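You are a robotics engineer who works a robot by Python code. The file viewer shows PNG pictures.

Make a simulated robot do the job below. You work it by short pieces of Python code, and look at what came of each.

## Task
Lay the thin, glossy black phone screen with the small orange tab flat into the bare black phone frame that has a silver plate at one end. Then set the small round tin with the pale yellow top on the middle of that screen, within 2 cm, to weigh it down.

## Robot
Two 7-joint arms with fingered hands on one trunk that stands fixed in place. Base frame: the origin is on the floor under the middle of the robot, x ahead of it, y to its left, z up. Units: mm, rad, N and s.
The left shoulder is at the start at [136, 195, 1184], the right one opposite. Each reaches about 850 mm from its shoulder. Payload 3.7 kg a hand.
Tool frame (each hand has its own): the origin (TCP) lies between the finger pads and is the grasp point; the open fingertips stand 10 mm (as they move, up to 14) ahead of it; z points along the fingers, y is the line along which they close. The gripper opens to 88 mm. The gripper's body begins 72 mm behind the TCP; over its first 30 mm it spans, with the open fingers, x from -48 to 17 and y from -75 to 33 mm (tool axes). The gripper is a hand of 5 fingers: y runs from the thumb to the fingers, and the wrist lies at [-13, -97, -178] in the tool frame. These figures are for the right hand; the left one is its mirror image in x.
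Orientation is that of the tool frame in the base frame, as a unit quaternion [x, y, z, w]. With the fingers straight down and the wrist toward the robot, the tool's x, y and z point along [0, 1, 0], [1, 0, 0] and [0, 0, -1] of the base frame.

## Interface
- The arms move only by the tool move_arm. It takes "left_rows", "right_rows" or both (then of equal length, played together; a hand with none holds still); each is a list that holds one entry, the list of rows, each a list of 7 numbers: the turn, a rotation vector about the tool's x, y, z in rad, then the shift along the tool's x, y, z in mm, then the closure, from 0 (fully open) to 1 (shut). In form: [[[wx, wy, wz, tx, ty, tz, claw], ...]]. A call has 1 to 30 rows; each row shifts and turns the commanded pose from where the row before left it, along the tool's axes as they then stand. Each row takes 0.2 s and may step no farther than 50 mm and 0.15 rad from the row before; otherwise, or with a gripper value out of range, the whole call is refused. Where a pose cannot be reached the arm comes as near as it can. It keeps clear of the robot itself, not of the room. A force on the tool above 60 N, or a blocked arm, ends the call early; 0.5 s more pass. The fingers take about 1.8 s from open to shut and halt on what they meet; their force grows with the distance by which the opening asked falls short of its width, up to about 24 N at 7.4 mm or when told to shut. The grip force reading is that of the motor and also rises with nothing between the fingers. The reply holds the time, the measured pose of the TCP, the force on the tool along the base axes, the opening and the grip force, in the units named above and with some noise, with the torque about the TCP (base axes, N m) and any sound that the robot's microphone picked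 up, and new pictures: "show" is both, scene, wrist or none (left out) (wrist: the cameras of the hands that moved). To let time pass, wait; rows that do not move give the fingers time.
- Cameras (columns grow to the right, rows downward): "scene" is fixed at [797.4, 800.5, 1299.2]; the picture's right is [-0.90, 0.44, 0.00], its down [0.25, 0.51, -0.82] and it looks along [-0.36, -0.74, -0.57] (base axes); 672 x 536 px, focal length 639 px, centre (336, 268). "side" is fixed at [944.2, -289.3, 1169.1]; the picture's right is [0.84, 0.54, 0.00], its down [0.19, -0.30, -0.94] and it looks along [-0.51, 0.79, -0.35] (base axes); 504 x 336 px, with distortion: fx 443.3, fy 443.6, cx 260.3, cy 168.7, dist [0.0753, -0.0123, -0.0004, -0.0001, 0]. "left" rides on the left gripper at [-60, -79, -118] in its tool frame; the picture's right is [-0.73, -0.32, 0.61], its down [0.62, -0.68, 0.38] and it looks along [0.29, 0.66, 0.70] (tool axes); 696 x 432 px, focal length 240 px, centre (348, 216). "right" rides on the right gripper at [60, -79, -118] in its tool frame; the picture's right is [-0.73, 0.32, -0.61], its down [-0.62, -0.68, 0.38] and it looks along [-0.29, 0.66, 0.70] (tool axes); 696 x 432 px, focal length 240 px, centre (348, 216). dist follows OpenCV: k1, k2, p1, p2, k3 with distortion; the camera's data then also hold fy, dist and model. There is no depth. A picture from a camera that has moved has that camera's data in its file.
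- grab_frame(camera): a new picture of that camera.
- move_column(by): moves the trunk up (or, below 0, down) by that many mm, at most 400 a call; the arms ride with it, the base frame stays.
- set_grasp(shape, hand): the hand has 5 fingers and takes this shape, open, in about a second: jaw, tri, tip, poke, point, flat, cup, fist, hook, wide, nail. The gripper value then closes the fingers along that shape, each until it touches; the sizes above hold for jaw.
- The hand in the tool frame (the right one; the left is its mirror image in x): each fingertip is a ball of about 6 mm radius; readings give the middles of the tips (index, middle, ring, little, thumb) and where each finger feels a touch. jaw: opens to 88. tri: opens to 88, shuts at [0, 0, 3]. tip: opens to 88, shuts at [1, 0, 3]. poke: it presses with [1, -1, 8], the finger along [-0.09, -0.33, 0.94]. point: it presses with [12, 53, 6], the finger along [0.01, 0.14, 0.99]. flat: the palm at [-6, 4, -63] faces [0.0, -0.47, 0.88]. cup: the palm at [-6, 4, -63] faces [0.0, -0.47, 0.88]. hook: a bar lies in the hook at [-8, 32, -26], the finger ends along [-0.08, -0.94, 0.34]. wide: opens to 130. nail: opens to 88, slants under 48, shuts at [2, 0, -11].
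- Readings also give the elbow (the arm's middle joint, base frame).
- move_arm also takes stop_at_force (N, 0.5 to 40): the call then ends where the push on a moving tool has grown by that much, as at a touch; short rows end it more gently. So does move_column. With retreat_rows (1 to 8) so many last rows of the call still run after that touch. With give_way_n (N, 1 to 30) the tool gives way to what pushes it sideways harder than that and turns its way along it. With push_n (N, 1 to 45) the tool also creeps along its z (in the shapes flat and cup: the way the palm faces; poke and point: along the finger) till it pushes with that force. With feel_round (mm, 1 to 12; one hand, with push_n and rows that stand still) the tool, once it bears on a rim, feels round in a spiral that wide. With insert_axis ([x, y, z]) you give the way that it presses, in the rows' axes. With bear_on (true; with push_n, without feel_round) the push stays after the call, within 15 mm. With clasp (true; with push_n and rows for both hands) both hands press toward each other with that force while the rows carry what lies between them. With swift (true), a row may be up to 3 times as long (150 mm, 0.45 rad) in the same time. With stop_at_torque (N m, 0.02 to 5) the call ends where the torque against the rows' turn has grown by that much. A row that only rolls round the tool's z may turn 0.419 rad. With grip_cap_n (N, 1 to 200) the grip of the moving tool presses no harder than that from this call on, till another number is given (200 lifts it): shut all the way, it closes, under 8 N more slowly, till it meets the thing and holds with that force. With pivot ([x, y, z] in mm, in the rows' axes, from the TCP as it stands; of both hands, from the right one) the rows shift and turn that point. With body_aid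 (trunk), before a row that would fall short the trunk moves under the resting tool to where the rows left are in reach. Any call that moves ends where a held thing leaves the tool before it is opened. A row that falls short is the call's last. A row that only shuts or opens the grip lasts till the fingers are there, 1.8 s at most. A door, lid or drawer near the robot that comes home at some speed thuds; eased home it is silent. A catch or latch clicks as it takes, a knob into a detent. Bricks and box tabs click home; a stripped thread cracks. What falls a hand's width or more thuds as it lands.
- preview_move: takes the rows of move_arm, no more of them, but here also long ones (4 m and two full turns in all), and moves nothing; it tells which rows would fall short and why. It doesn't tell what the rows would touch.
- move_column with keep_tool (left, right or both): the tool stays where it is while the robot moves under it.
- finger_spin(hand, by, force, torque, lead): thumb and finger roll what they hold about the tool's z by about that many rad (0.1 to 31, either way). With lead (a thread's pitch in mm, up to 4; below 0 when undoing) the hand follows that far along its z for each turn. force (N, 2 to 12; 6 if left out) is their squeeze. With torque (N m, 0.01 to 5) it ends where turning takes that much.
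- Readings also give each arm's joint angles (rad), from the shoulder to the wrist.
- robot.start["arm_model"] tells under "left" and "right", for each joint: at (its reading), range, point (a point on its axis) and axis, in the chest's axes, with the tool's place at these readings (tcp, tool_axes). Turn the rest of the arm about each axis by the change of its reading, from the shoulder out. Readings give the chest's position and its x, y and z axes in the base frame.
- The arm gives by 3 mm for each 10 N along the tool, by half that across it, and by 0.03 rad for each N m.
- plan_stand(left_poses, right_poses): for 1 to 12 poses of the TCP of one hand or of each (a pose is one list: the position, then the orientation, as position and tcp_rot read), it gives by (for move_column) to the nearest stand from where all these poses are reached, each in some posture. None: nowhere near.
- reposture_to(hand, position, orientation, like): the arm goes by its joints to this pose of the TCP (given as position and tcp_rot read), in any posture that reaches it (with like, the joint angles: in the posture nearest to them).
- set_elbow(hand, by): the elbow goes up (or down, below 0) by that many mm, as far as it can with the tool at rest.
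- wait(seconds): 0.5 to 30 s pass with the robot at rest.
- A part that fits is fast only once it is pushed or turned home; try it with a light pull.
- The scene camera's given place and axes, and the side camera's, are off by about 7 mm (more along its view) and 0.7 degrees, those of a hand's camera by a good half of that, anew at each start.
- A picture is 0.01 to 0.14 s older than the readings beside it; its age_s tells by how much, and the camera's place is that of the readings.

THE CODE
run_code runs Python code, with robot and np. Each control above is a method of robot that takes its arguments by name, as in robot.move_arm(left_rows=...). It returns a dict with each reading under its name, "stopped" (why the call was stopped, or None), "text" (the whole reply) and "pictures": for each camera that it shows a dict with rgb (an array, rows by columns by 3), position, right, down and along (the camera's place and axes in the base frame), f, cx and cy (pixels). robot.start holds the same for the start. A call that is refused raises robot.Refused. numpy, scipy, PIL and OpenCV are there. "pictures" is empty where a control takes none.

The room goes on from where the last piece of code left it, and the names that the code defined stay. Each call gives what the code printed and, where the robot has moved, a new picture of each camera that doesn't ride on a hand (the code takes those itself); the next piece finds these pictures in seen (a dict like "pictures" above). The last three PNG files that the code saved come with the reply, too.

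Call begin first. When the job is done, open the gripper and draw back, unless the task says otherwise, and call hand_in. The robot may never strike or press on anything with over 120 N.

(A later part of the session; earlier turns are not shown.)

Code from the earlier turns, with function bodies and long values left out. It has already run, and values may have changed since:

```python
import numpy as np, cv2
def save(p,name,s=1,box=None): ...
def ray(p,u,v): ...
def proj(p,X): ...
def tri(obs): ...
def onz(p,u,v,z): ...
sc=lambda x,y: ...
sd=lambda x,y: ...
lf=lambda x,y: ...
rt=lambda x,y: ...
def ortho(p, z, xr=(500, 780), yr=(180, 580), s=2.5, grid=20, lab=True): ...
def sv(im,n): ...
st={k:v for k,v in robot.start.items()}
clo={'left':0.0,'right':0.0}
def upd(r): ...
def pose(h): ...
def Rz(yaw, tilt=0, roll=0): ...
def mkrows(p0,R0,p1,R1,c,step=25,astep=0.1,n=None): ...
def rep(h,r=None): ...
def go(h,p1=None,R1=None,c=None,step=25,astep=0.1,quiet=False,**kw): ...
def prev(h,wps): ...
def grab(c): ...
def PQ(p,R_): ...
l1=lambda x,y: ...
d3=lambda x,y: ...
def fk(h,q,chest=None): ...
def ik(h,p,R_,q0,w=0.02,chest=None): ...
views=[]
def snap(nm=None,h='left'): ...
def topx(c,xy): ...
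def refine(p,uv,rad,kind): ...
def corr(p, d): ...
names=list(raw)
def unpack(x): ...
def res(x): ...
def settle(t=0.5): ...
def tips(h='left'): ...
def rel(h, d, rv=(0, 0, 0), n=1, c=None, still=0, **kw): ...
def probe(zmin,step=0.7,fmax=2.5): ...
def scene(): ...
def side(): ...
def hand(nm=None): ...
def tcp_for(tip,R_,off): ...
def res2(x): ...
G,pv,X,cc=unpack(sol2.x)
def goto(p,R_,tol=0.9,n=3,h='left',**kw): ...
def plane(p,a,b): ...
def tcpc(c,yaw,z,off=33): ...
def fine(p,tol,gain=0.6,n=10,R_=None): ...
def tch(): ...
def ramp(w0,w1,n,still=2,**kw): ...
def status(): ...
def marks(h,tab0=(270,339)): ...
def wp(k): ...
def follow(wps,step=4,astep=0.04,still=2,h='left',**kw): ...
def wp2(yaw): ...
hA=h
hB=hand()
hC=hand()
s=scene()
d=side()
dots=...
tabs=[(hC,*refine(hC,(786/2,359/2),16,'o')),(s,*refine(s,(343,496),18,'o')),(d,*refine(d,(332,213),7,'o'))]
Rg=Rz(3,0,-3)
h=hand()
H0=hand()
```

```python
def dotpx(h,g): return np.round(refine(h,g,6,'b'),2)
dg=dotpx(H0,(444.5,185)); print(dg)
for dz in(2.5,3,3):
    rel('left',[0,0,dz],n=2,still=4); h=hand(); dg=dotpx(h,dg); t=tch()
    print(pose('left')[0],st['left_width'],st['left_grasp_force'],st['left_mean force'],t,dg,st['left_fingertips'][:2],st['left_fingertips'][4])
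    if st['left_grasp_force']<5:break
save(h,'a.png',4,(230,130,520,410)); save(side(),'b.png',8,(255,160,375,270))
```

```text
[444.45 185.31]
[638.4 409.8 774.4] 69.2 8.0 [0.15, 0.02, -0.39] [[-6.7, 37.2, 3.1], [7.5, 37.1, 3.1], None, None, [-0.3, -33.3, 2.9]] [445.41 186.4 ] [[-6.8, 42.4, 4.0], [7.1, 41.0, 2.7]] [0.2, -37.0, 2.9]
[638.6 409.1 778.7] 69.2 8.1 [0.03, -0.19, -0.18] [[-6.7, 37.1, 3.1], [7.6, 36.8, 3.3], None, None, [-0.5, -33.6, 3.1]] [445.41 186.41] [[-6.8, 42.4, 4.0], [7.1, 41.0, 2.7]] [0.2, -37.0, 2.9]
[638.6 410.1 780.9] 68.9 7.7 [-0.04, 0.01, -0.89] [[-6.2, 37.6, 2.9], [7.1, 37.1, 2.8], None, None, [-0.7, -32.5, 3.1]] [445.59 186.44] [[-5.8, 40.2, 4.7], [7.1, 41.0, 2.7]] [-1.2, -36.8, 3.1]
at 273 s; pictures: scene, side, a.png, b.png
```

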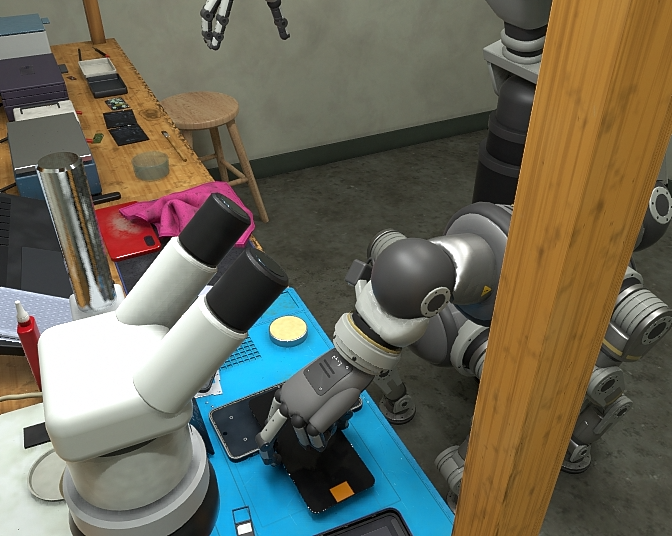

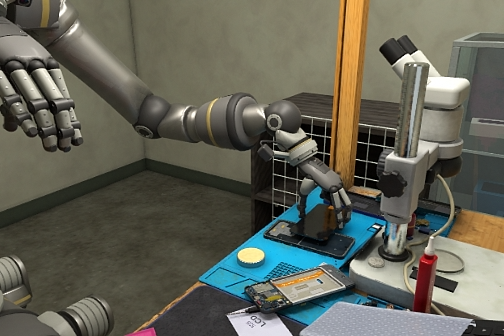

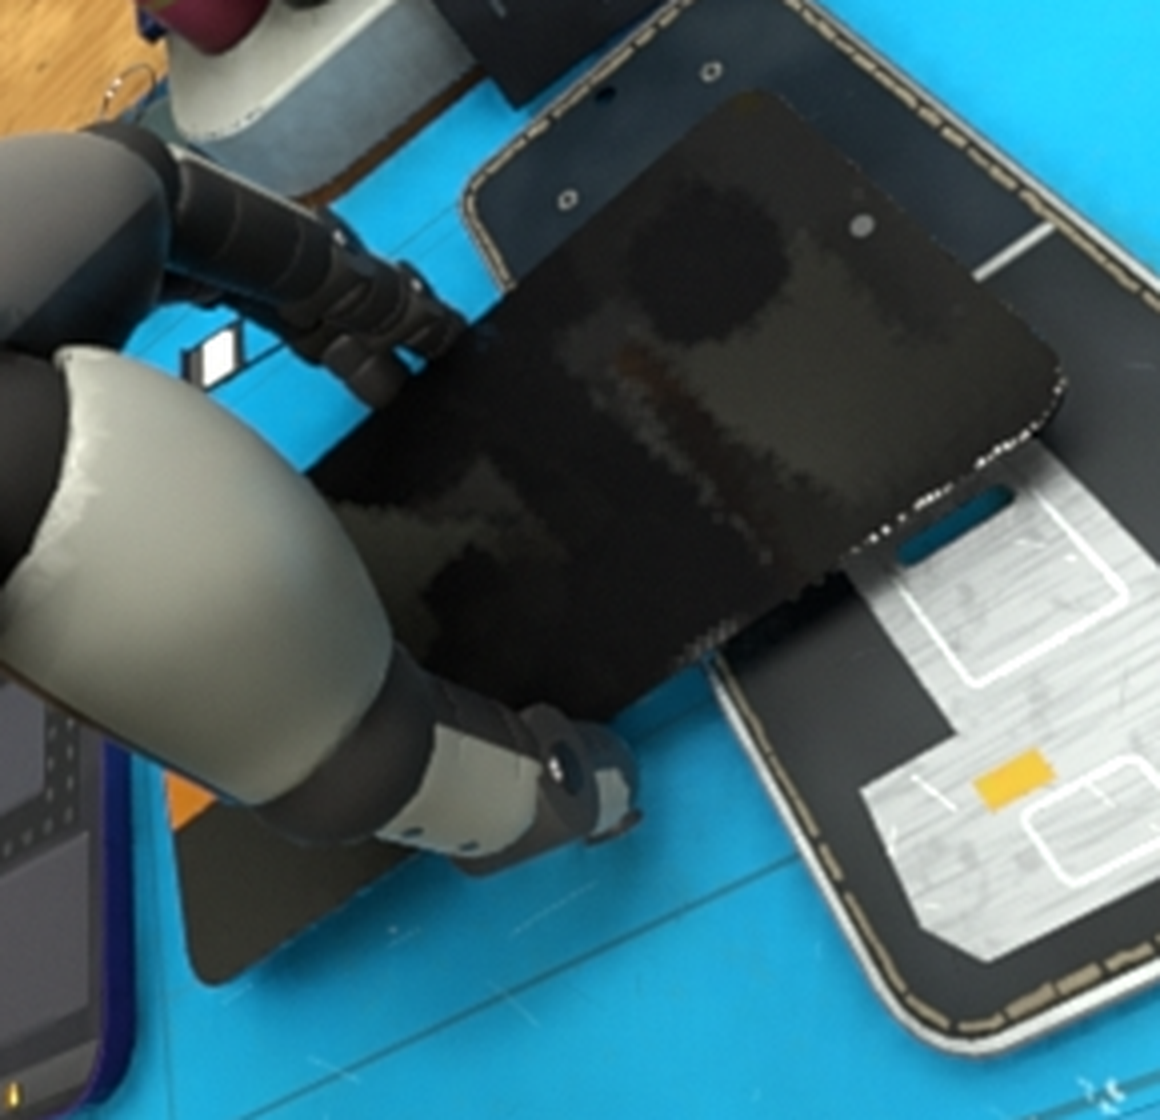

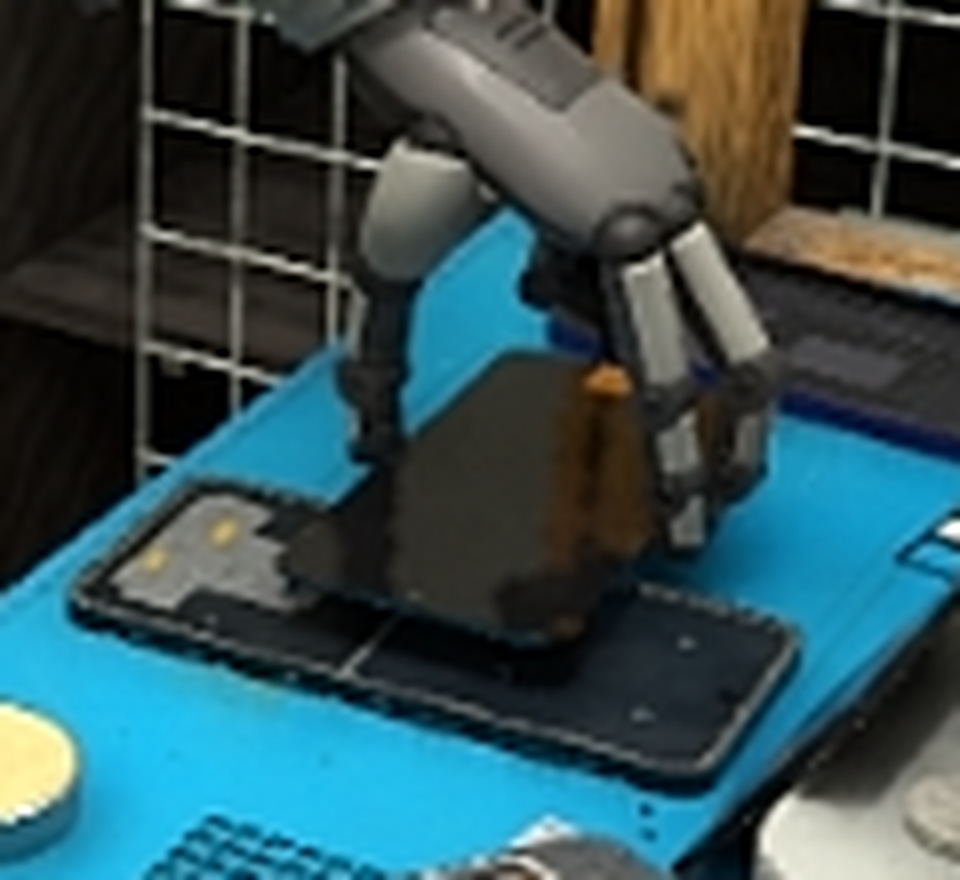

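```python
def st2():
    global dg
    h=hand(); dg=dotpx(h,dg); t=tch()
    print(pose('left')[0],st['left_width'],st['left_grasp_force'],st.get('left_mean force'),t and [t[0],t[1],t[4]],dg); return h
prev('left',[([636,400,790],Rz(3)),([632,385,790],Rz(48)),([640,355,790],Rz(93)),([642,353,777],Rz(93))])
follow([([638,408,790],Rz(3))],step=2.5,astep=0.02); h=st2()
follow([([632,385,790],Rz(48))],step=5,astep=0.05); h=st2()
if st['left_grasp_force']>5:
    follow([([641,355,790],Rz(93))],step=5,astep=0.05,still=4); h=st2()
print(st['left_joint angles'],st['left_elbow'])
save(h,'a.png',2); save(scene(),'b.png',5,(190,320,400,490))
```

```text
every row is in reach
left fingertips at the last pose, as now bent (base frame): [[646.0, 393.0, 772.0], [633.0, 393.0, 774.0], [621.0, 347.0, 832.0], [612.0, 346.0, 836.0], [645.0, 314.0, 774.0]]
[637.7 406.5 790.1] 67.3 7.6 [0.08, -0.01, -0.49] [[-7.1, 37.5, 3.0], [5.7, 37.0, 3.4], [-0.5, -32.3, 3.0]] [442.39 182.63]
[632.5 384.9 790.5] 67.3 8.0 [-0.07, 0.21, -0.37] [[-7.2, 37.6, 2.8], [6.6, 35.9, 2.5], [0.8, -33.4, 3.3]] [445.2  183.72]
STOP stopped in row 17 (left hand): the held thing left the tool; the commanded pose is now the measured one
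[640.1 356.9 790.8] 58.8 0.1 [-0.07, 0.21, -0.37] None [450.02 184.78]
[0.813, 0.126, 0.031, 1.323, -0.564, -1.765, 1.368] [328.2, 240.3, 912.0]
at 281 s; pictures: scene, side, a.png, b.png
```

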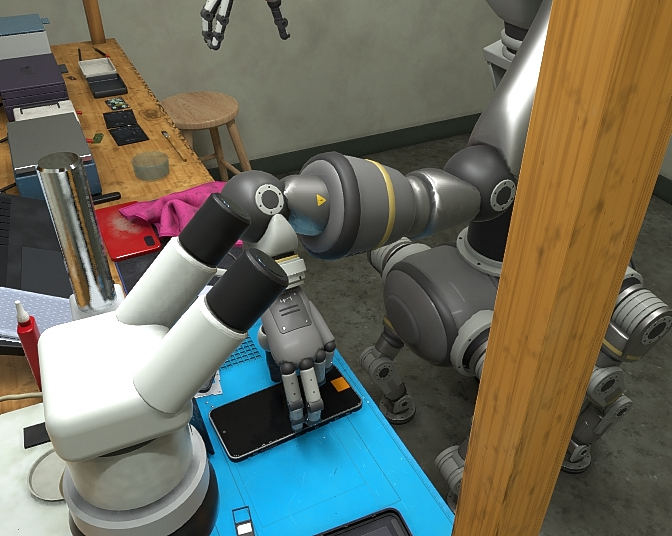

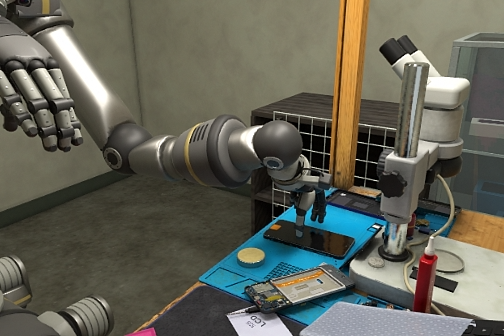

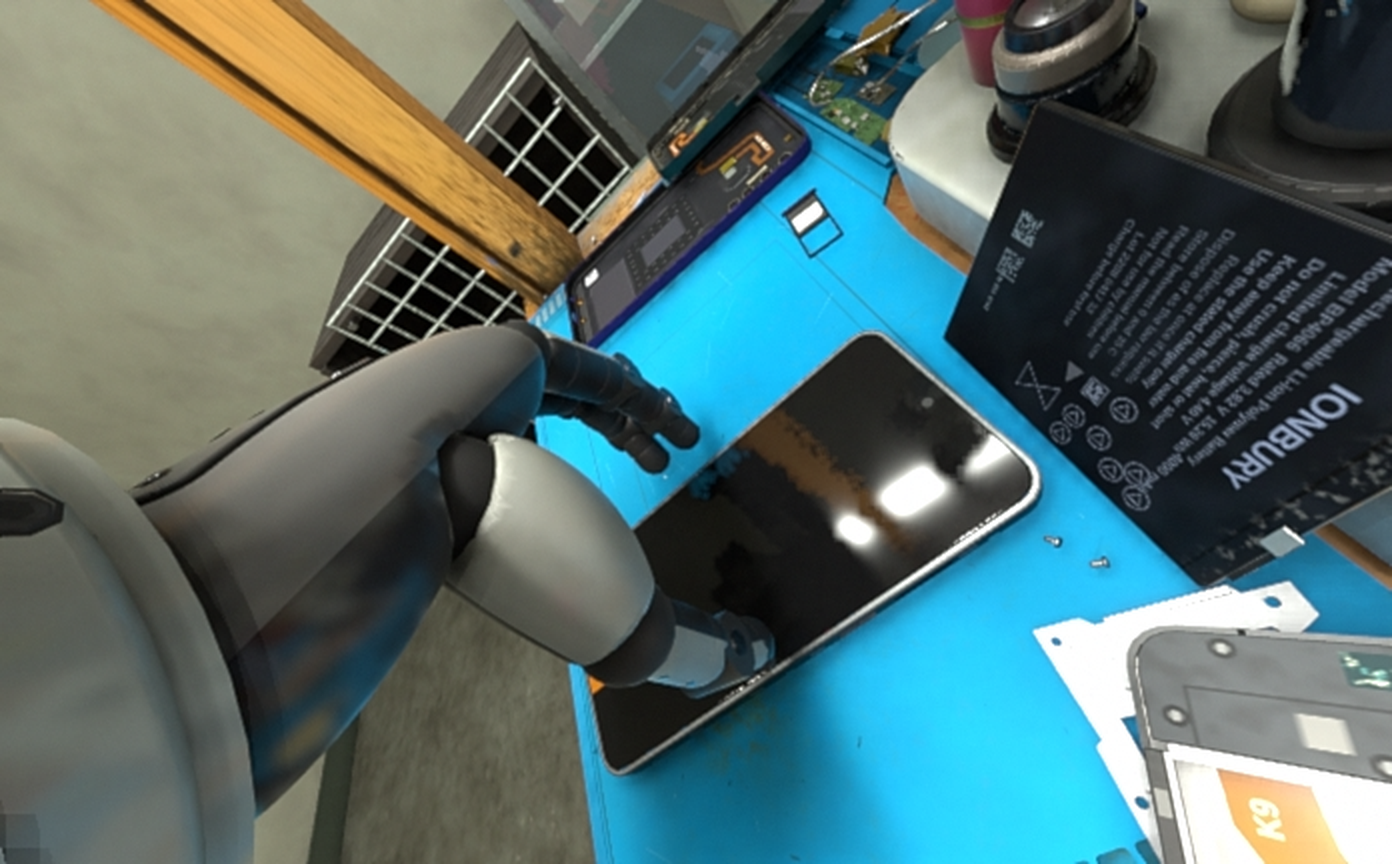

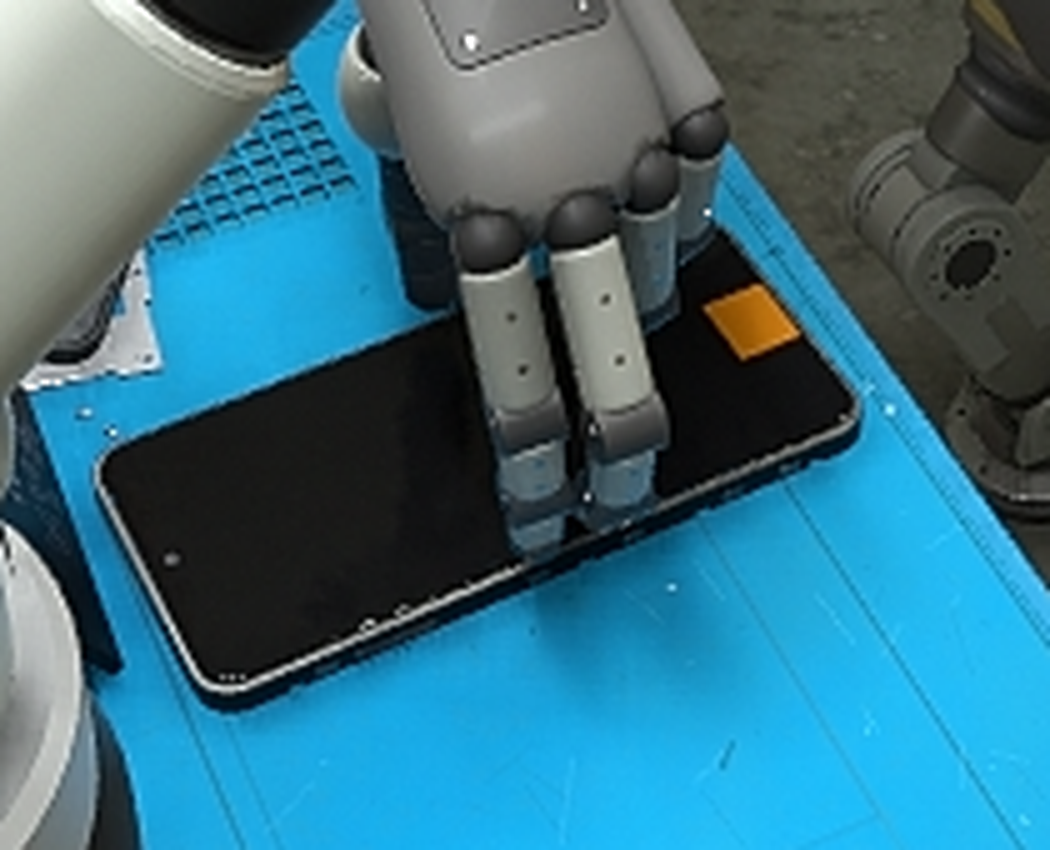

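```python
print(st['text'])
h0=h
rel('left',[0,0,25],n=3,c=clo['left'])
ramp(60,86,2)
go('left',[590,420,815],Rz(93)); settle(); hA=hand()
go('left',[545,400,830],Rz(80)); settle(); hB=hand()
s=scene(); d=side()
sv(np.hstack([ortho(c,770.7,(555,730),(305,405),5,0) for c in(s,hA,hB)]),'a.png')
save(hA,'b.png',2); save(s,'c.png',6,(195,350,380,475))
```

```text
time: 281.4
left_position: [640.1, 356.9, 790.8]
left_tcp_rot: [-0.009, 1.0, 0.001, 0.0]
left_ft_force: [0.0, 0.2, 0.7]
left_wrist_torque: [0.0, 0.01, 0.01]
left_width: 58.8
left_grasp_force: 0.1
left_shape: tri
left_fingertips: [[-6.9, 36.2, 4.0], [7.2, 37.0, 3.1], [21.0, -6.8, -48.5], [30.6, -7.3, -54.3], [-0.2, -35.8, 1.5]]
left_joint angles: [0.813, 0.126, 0.031, 1.323, -0.564, -1.765, 1.368]
left_elbow: [328.2, 240.3, 912.0]
right_position: [519.4, -40.2, 1042.8]
right_tcp_rot: [0.706, 0.708, 0.001, 0.002]
right_ft_force: [0.5, -0.4, 0.1]
right_wrist_torque: [0.0, -0.03, 0.02]
right_width: 82.8
right_grasp_force: 0.0
right_shape: jaw
right_fingertips: [[5.2, 49.7, 1.8], [-8.6, 50.1, 3.3], [-23.0, 50.3, -0.3], [-36.0, 46.6, -16.0], [0.4, -50.2, 0.6]]
right_joint angles: [1.77, 0.592, -1.342, 2.285, -2.178, 1.787, -1.593]
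right_elbow: [428.8, -354.3, 1159.1]
left joints allow a turn about the tool's z of: [3.491, -1.222]
trunk travel left (down, up): [-204.0, 212.0]
chest position: [117.2, -1.0, 1188.3]
chest axes: [[0.9572, 0.0, -0.2896], [0.0, 1.0, 0.0001], [0.2896, -0.0001, 0.9572]]
stopped in row 17 (left hand): the held thing left the tool; the commanded pose is now the measured one
left t 289.7 pos [589.8 420.9 815.6] y [-0.05   0.999 -0.   ] z [ 0.006  0.    -1.   ] F [0.6, -0.6, -0.3] w 81.5 g 0.1 stop None
left t 291.3 pos [545.8 399.1 829.9] y [0.173 0.985 0.002] z [ 0.     0.002 -1.   ] F [0.4, -0.2, 0.2] w 81.5 g 0.0 stop None
at 292 s; pictures: scene, side, a.png, b.png, c.png
```

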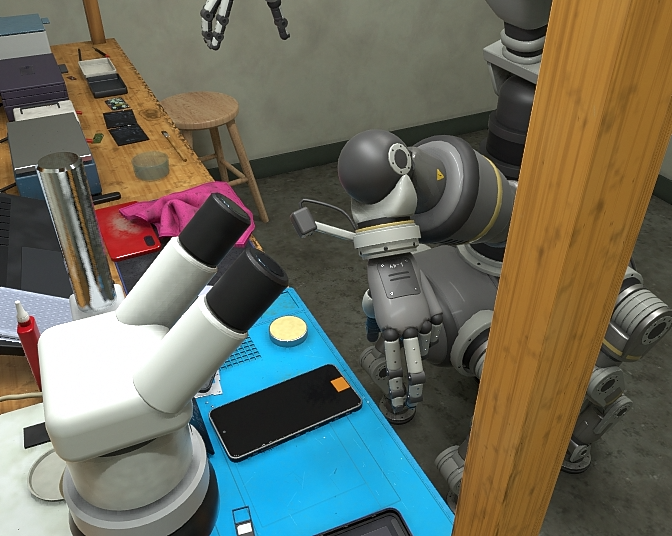

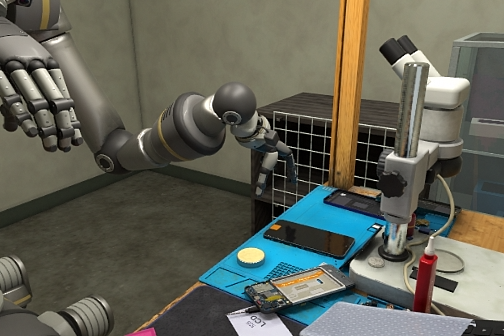

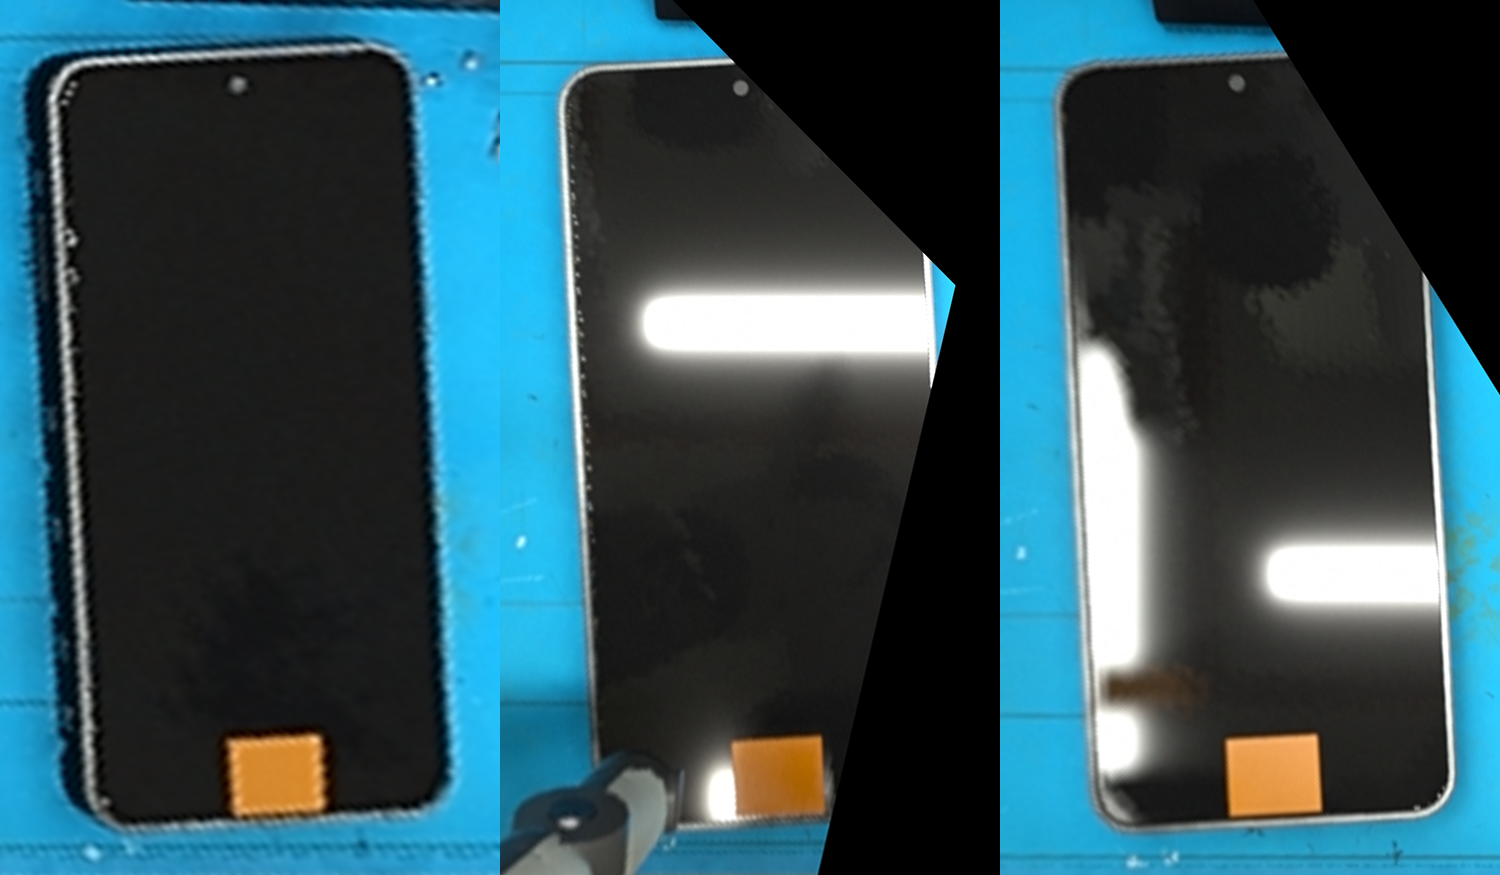

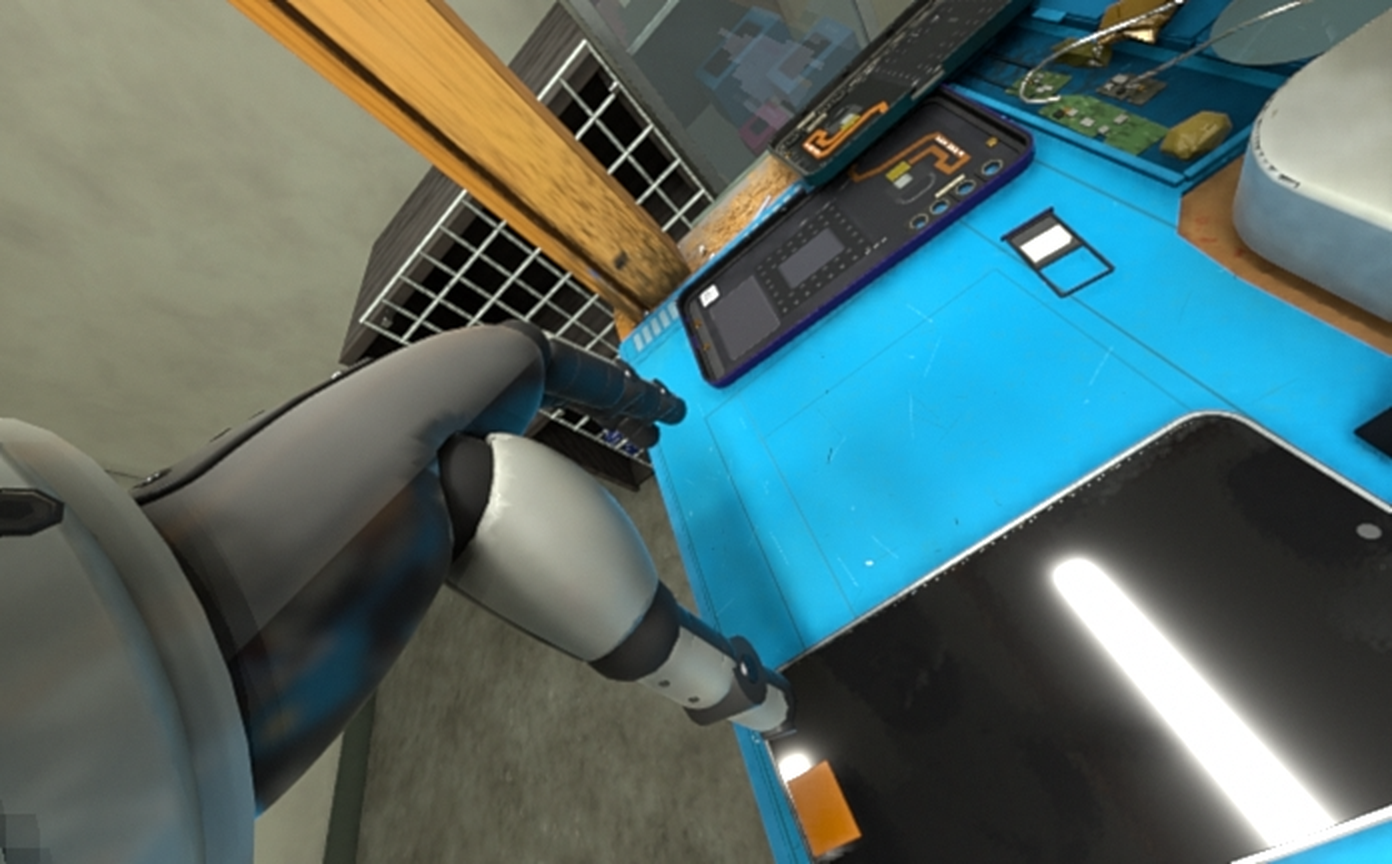

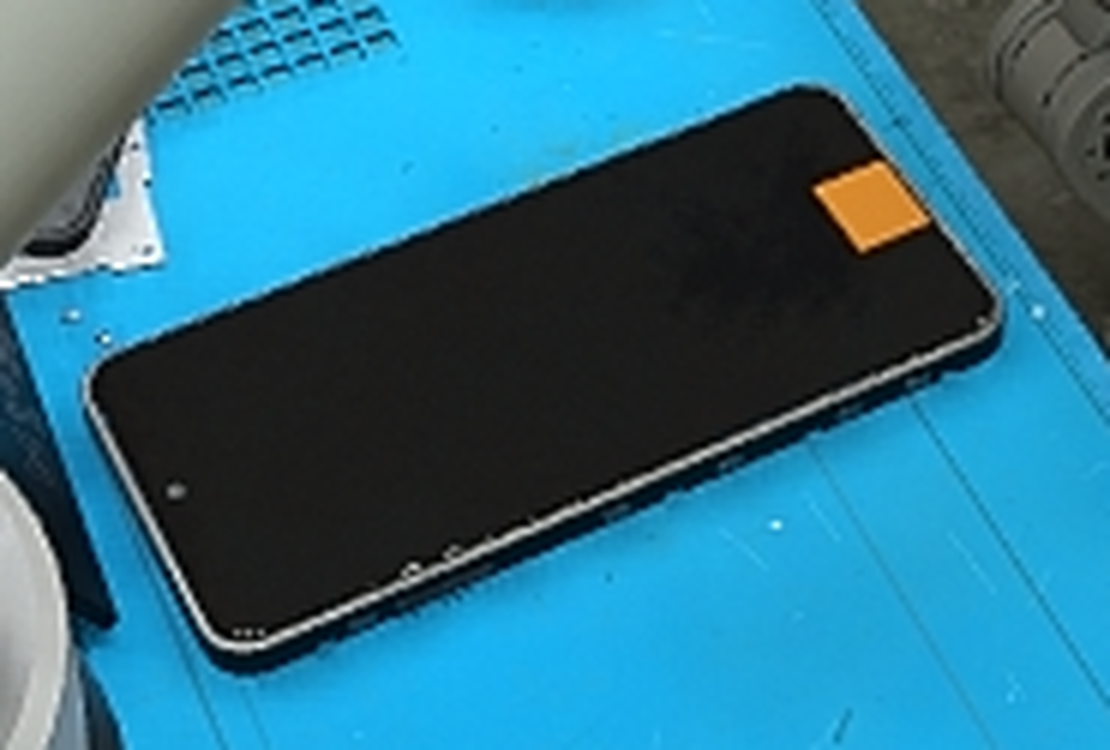

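```python
go('left',[600,400,795],Rz(93)); settle(); hC=hand()
go('left',[560,395,795],Rz(93)); settle(); hD=hand()
go('left',[600,465,795],Rz(93)); settle(); hE=hand()
FC=np.array([642.3,354.8]);FA=np.radians(2.9)
def fortho(p,z,ur,vr,s,C=None,A=None):
    C=FC if C is None else C;A=FA if A is None else A
    us=np.arange(ur[1],ur[0],-1/s);vs=np.arange(vr[1],vr[0],-1/s);Vv,U=np.meshgrid(vs,us)
    Xx=C[0]+U*np.cos(A)-Vv*np.sin(A);Y=C[1]+U*np.sin(A)+Vv*np.cos(A)
    uv=proj(p,np.stack([Xx.ravel(),Y.ravel(),np.full(U.size,z)],1)).astype(np.float32).reshape(U.shape+(2,))
    im=cv2.remap(np.ascontiguousarray(p['rgb']).astype(np.uint8),uv[...,0]-0.5,uv[...,1]-0.5,cv2.INTER_CUBIC)
    return im
gam=lambda im:(255*(im/255.)**0.6).astype(np.uint8)
sv(gam(np.hstack([fortho(c,770.5,(-82,82),(-42,42),5.5) for c in(cc['V2'],hC,hD)])),'a.png')
rows=[]
for c in(cc['V2'],cc['V3'],hC,hD,hE):
    rows.append(np.hstack([fortho(c,770.5,(10,20),(28,41),22),fortho(c,770.5,(-40,-30),(28,41),22),fortho(c,770.5,(-5,5),(-41,-28),22),fortho(c,770.5,(-50,-40),(-41,-28),22)]))
sv(gam(np.vstack(rows)),'b.png')
save(hC,'c.png',2)
```

```text
left t 292.8 pos [600.9 399.6 795.8] y [-0.05   0.999 -0.004] z [-0.004 -0.004 -1.   ] F [0.5, -1.1, 0.0] w 81.5 g 0.0 stop None
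left t 294.1 pos [559.7 396.1 795. ] y [-0.054  0.999  0.004] z [ 0.002  0.004 -1.   ] F [0.4, -0.3, 0.1] w 81.5 g 0.1 stop None
left t 295.8 pos [599.7 464.5 794.7] y [-0.054  0.999  0.004] z [-0.     0.004 -1.   ] F [0.2, 0.0, 0.9] w 81.5 g 0.0 stop None
at 296 s; pictures: scene, side, a.png, b.png, c.png
```

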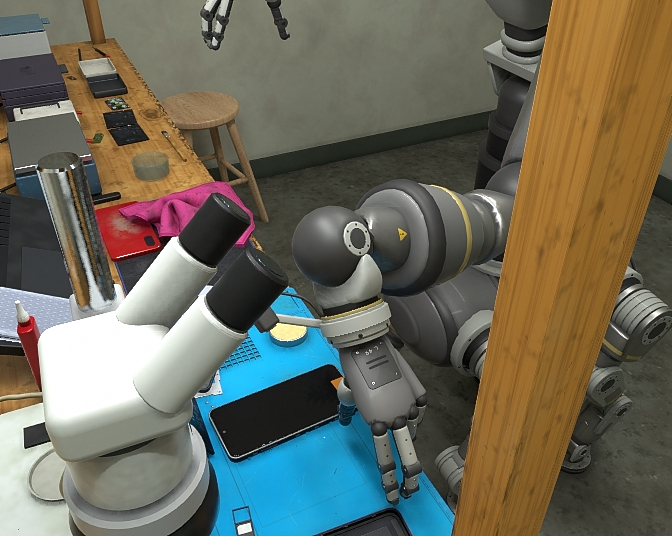

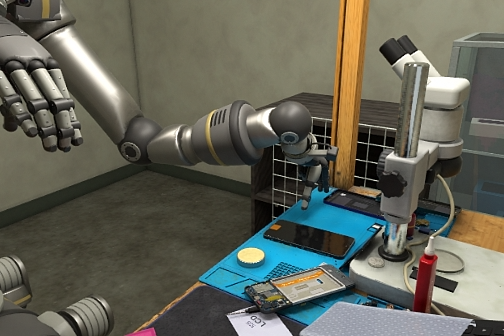

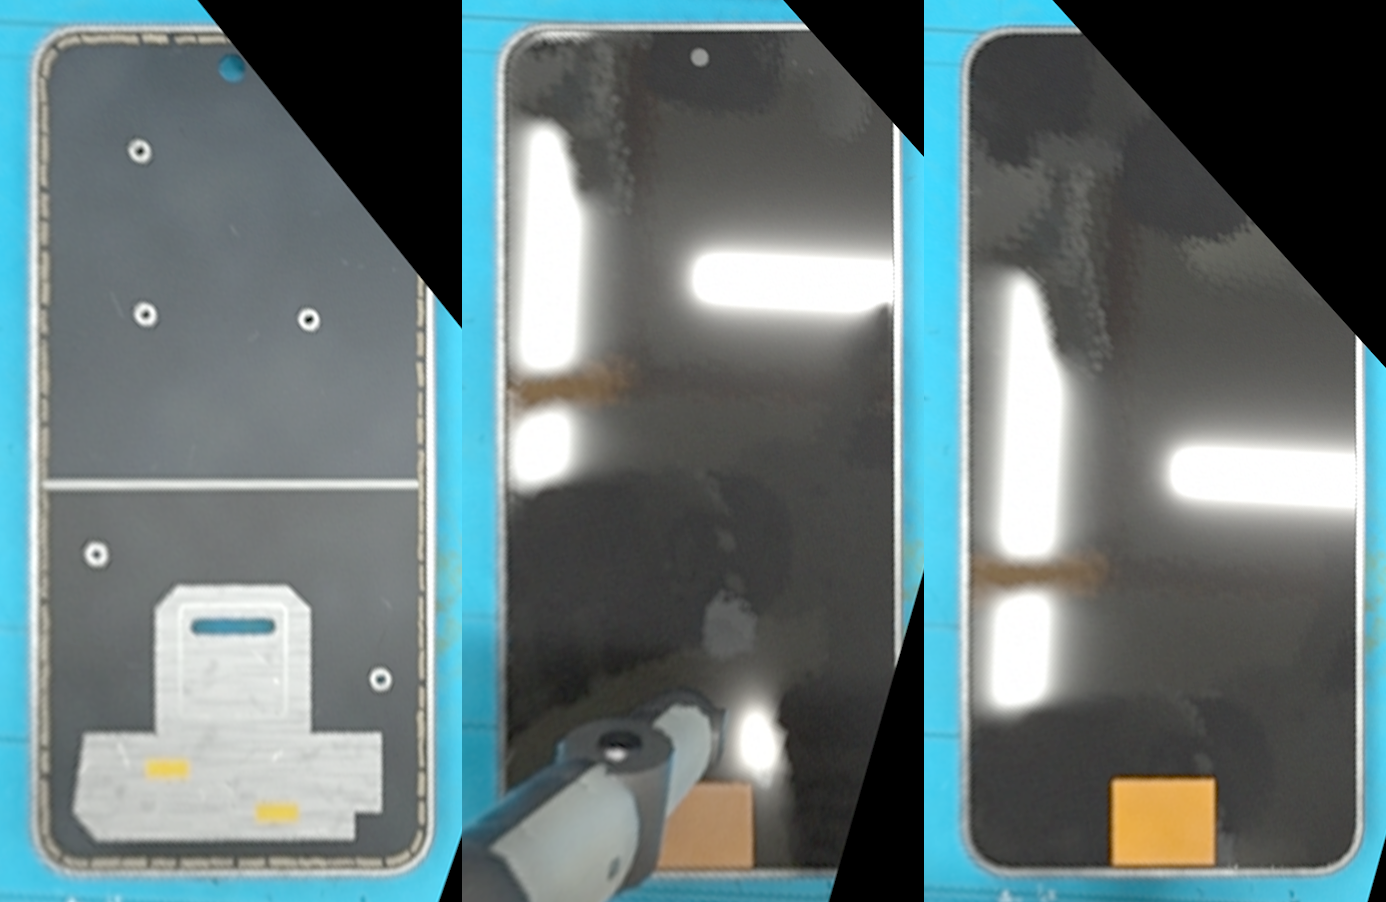

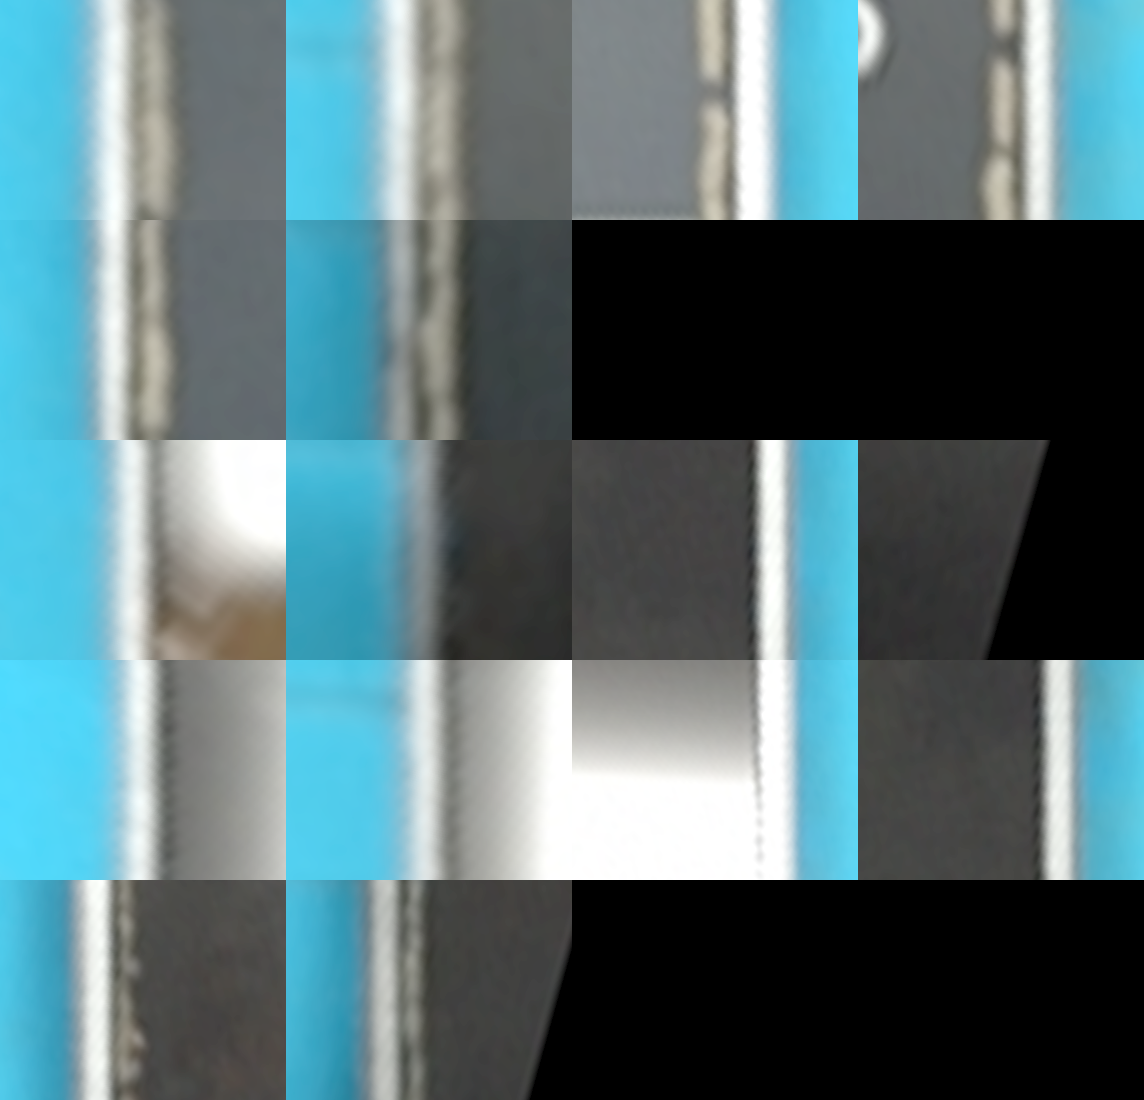

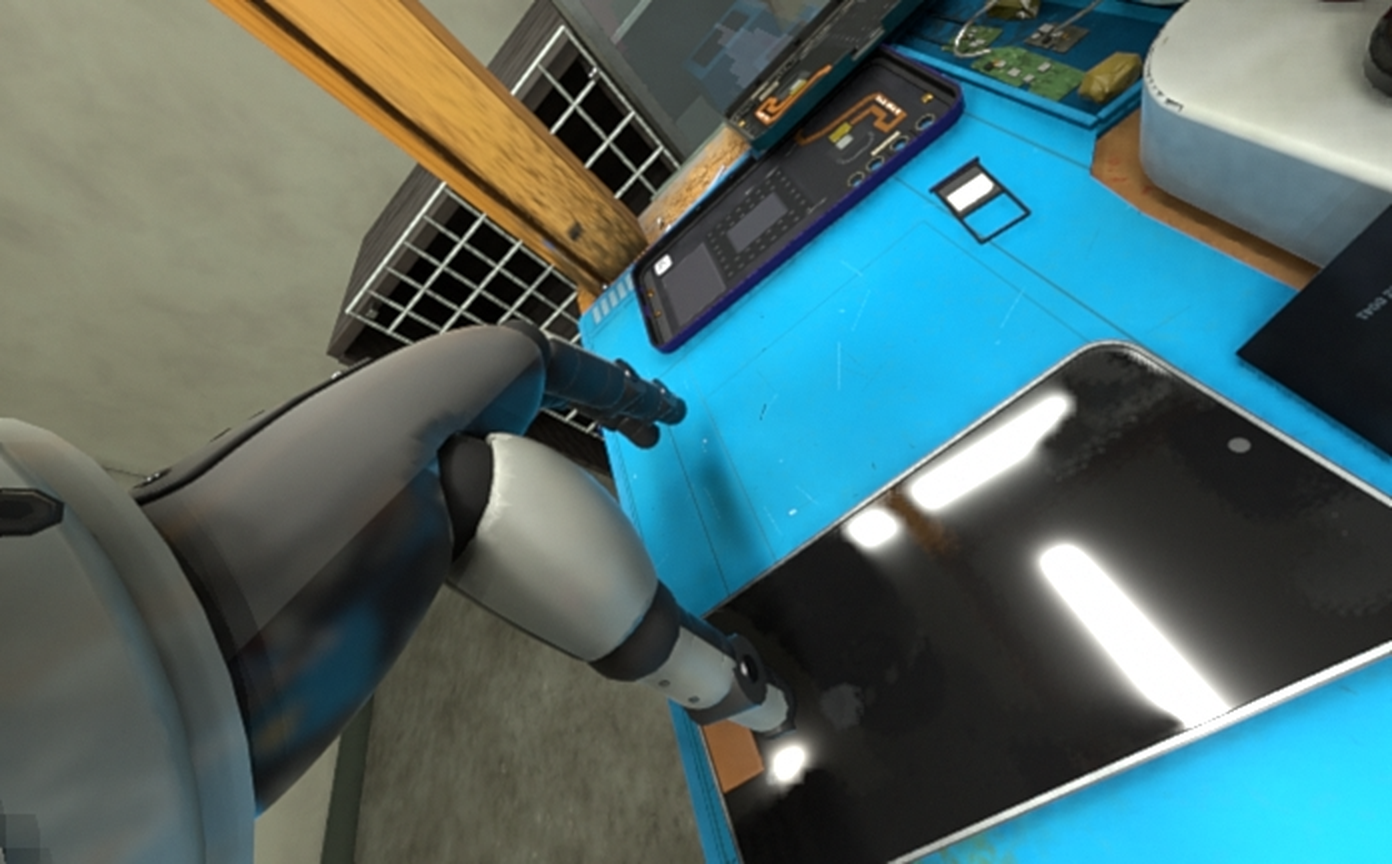

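```python
for i,v in enumerate(views):
    if i<16 or i>len(views)-8: print(i,v['tcp'][0],end='; ')
print()
def cview(i): return corr(views[i],G['left'])
def band(c,z,xr,yr,axis):
    s_=5; im=ortho(c,z,xr,yr,s_,0).min(2).astype(float)
    pr=np.median(im,0) if axis=='y' else np.median(im,1)
    co=(yr[1] if axis=='y' else xr[1])-np.arange(len(pr))/s_
    m=pr>235
    if m.sum()<5: return None
    return co[m].min(),co[m].max()
ims=[ortho(cview(i),765.8,(490,710),(405,490),3.5,10) for i in(1,2,5,13)]
sv(np.hstack(ims),'a.png')
sv(np.hstack([ortho(c,771,(560,725),(315,400),4,10) for c in(hB,hC,hD,hE)]),'b.png')
```

```text
0 [520.5 378.7 889.8]; 1 [559.6 411.4 861. ]; 2 [620.2 439.6 826.6]; 3 [641.9 348.8 821.4]; 4 [597.8 341.5 825.8]; 5 [689.7 425.6 808.4]; 6 [661.6 447.5 774.5]; 7 [647.4 447.5 774.6]; 8 [624.9 457.4 787.7]; 9 [614.2 454.7 755.1]; 10 [640.5 456.3 757.6]; 11 [629.6 458.9 819. ]; 12 [606.7 457.7 756.6]; 13 [519.9 398.7 878.7]; 14 [490.2 435.7 838.3]; 15 [533.1 442.9 800.6]; 52 [632.5 384.9 790.5]; 53 [640.1 356.9 790.8]; 54 [590.  420.5 815.5]; 55 [545.9 399.5 830. ]; 56 [599.7 400.1 794.1]; 57 [559.6 396.1 794.9]; 58 [599.6 464.1 794.7];
at 296 s; pictures: a.png, b.png
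```

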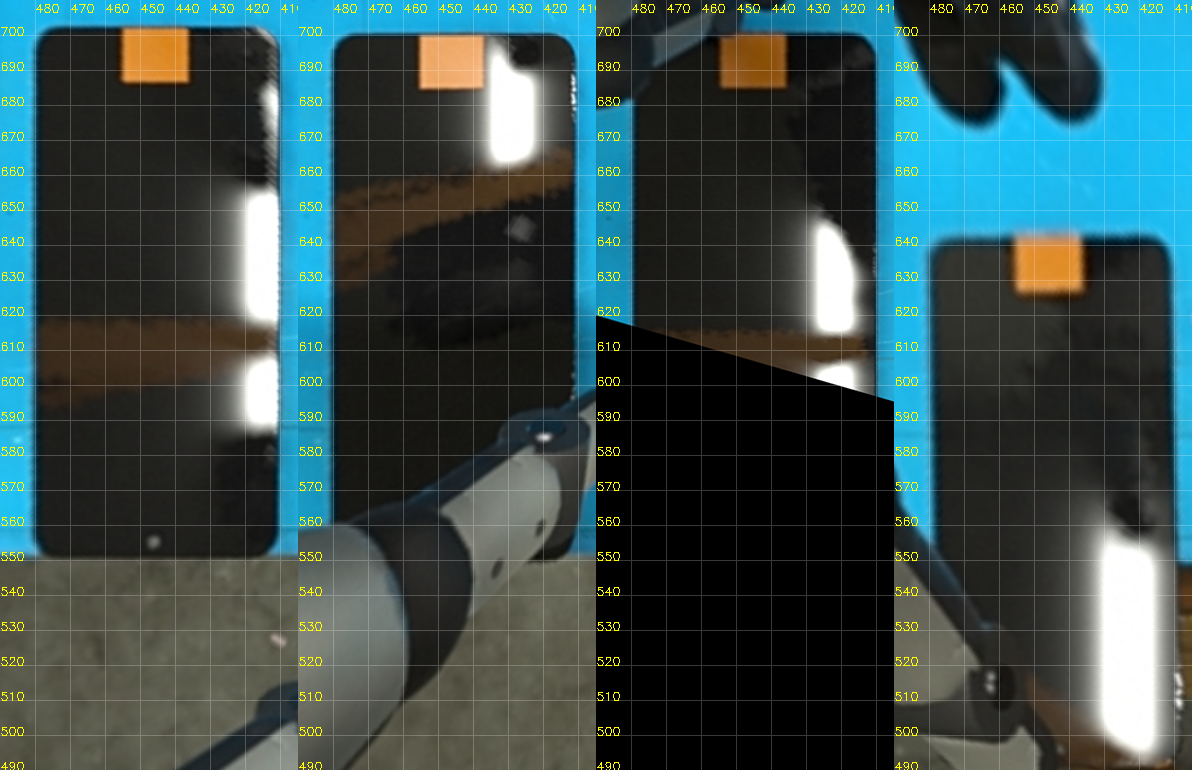

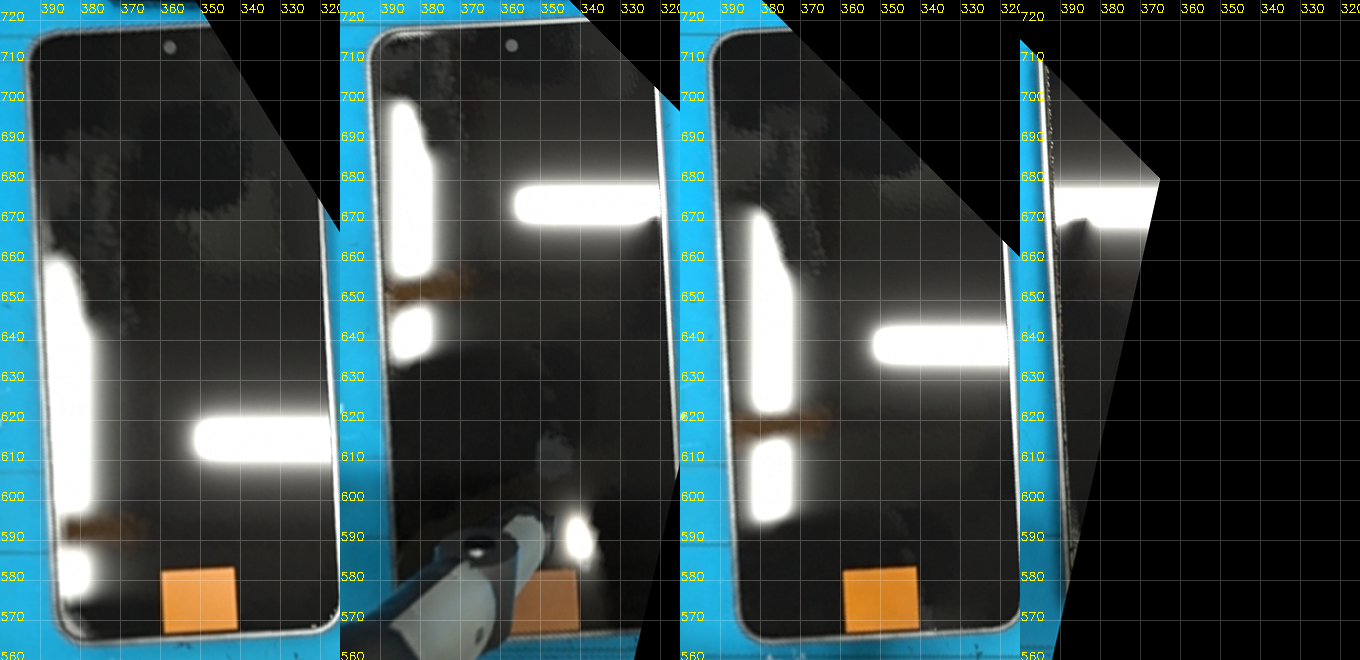

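```python
def slope(c,z,xr,yr,axis):
    b=band(c,z,xr,yr,axis); m=np.mean(b); k=1 if axis=='y' else 0
    return m,(m-c['position'][k])/(c['position'][2]-z),b
flat=[slope(cview(2),765.8,(670,685),(412,440),'y'),slope(cview(5),765.8,(618,630),(412,440),'y'),slope(cview(13),765.8,(510,545),(412,440),'y')]
now=[slope(hC,771,(662,680),(365,390),'y'),slope(hD,771,(626,650),(365,389),'y')]
t2=[slope(c,771,(590,700),(330,345),'x') for c in(hB,hD)]+[slope(hC,771,(640,700),(335,350),'x')]
print(flat,now,t2,sep='\n')
a=np.polyfit([t[0] for t in t2],[t[1] for t in t2],1); print('lamp height',-1/a[0])
for H in(1200,1700,2200):
    yl=np.mean([m+s_*H for m,s_,_ in flat]); print(H,[round(float(np.degrees(np.arctan(s_)-np.arctan((yl-m)/(H-5)))/2),2) for m,s_,_ in now],[round(m+s_*H) for m,s_,_ in flat])
s=scene()
print('dot',tri([(c,*refine(c,proj(c,[713.2,357.4,771])[0],r_,'b')) for c,r_ in((hA,9),(hB,8),(hC,9),(h0,6),(s,2.5))]))
print('tab',tri([(c,*refine(c,proj(c,[575,350.5,771])[0],r_,'o')) for c,r_ in((hB,42),(hD,50),(s,17))]))
```

```text
[(np.float64(428.9), np.float64(0.36045658108531875), (np.float64(423.0), np.float64(434.8))), (np.float64(421.9), np.float64(0.36389165312992106), (np.float64(417.0), np.float64(426.8))), (np.float64(423.2), np.float64(0.36349368485475403), (np.float64(416.0), np.float64(430.4)))]
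[(np.float64(382.0), np.float64(0.3872354224729326), (np.float64(377.2), np.float64(386.8))), (np.float64(377.0), np.float64(0.391812431710677), (np.float64(372.2), np.float64(381.8)))]
[(np.float64(615.3), np.float64(0.1351499523759226), (np.float64(609.8), np.float64(620.8))), (np.float64(638.8), np.float64(0.106930557069074), (np.float64(634.0), np.float64(643.6))), (np.float64(673.8), np.float64(0.06412293592634699), (np.float64(669.0), np.float64(678.6)))]
lamp height 823.1611710751811
1200 [-0.31, -0.3] [861, 859, 859]
1700 [-0.04, 0.0] [1042, 1041, 1041]
2200 [0.11, 0.17] [1222, 1222, 1223]
dot (array([713.6, 357.2, 770.2]), [0.9, 0.9, 0.4, 1.0, 0.6])
tab (array([577. , 348.6, 774.1]), [1.6, 0.4, 2.0])
at 296 s; pictures: none, as the robot has not moved
```

```python
now2=list(now);ims=[]
for y in(378,362,347):
    go('left',[560,y,797],Rz(93)); settle(); c=hand(); ims.append(ortho(c,771,(560,725),(310,400),4,10))
    now2.append(slope(c,771,(626,645),(322,386),'y'))
    globals()['hy%d'%y]=c
print(now2)
a=np.polyfit([t[0] for t in now2],[t[1] for t in now2],1); H=-1/a[0]; print('H',H,[round(np.polyval(a,t[0])-t[1],4) for t in now2])
print('tilt deg',[round(float(np.degrees(np.arctan(np.polyval(a,m))-np.arctan(s_))/2),2) for m,s_,_ in flat])
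sv(np.hstack(ims),'a.png')
sv(gam(np.vstack([np.hstack([fortho(c,770.5,(u0,u0+12),(-42,-26),22) for u0 in(-68,-30,10,55)]) for c in(hy378,hy347)])),'b.png')
```

```text
left t 297.5 pos [559.5 377.8 796.9] y [-0.056  0.998 -0.004] z [-0.002 -0.004 -1.   ] F [0.2, -0.5, 0.7] w 81.5 g 0.1 stop None
left t 298.6 pos [562.4 361.2 796.3] y [-0.058  0.998 -0.004] z [-0.002 -0.004 -1.   ] F [0.1, -0.2, -0.2] w 81.5 g 0.0 stop None
left t 299.7 pos [558.9 347.  798.1] y [-0.046  0.999  0.004] z [-0.     0.004 -1.   ] F [-0.5, -0.1, 0.2] w 81.5 g 0.1 stop None
[(np.float64(382.0), np.float64(0.3872354224729326), (np.float64(377.2), np.float64(386.8))), (np.float64(377.0), np.float64(0.391812431710677), (np.float64(372.2), np.float64(381.8))), (np.float64(344.79999999999995), np.float64(0.27234981876011427), (np.float64(322.2), np.float64(367.4))), (np.float64(347.6), np.float64(0.40919394902989414), (np.float64(343.0), np.float64(352.2))), (np.float64(331.20000000000005), np.float64(0.41926365468913174), (np.float64(326.6), np.float64(335.8)))]
H -4445.811215246763 [np.float64(-0.0055), np.float64(-0.0112), np.float64(0.101), np.float64(-0.0352), np.float64(-0.049)]
tilt deg [0.8, 0.67, 0.69]
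at 300 s; pictures: scene, side, a.png, b.png
```

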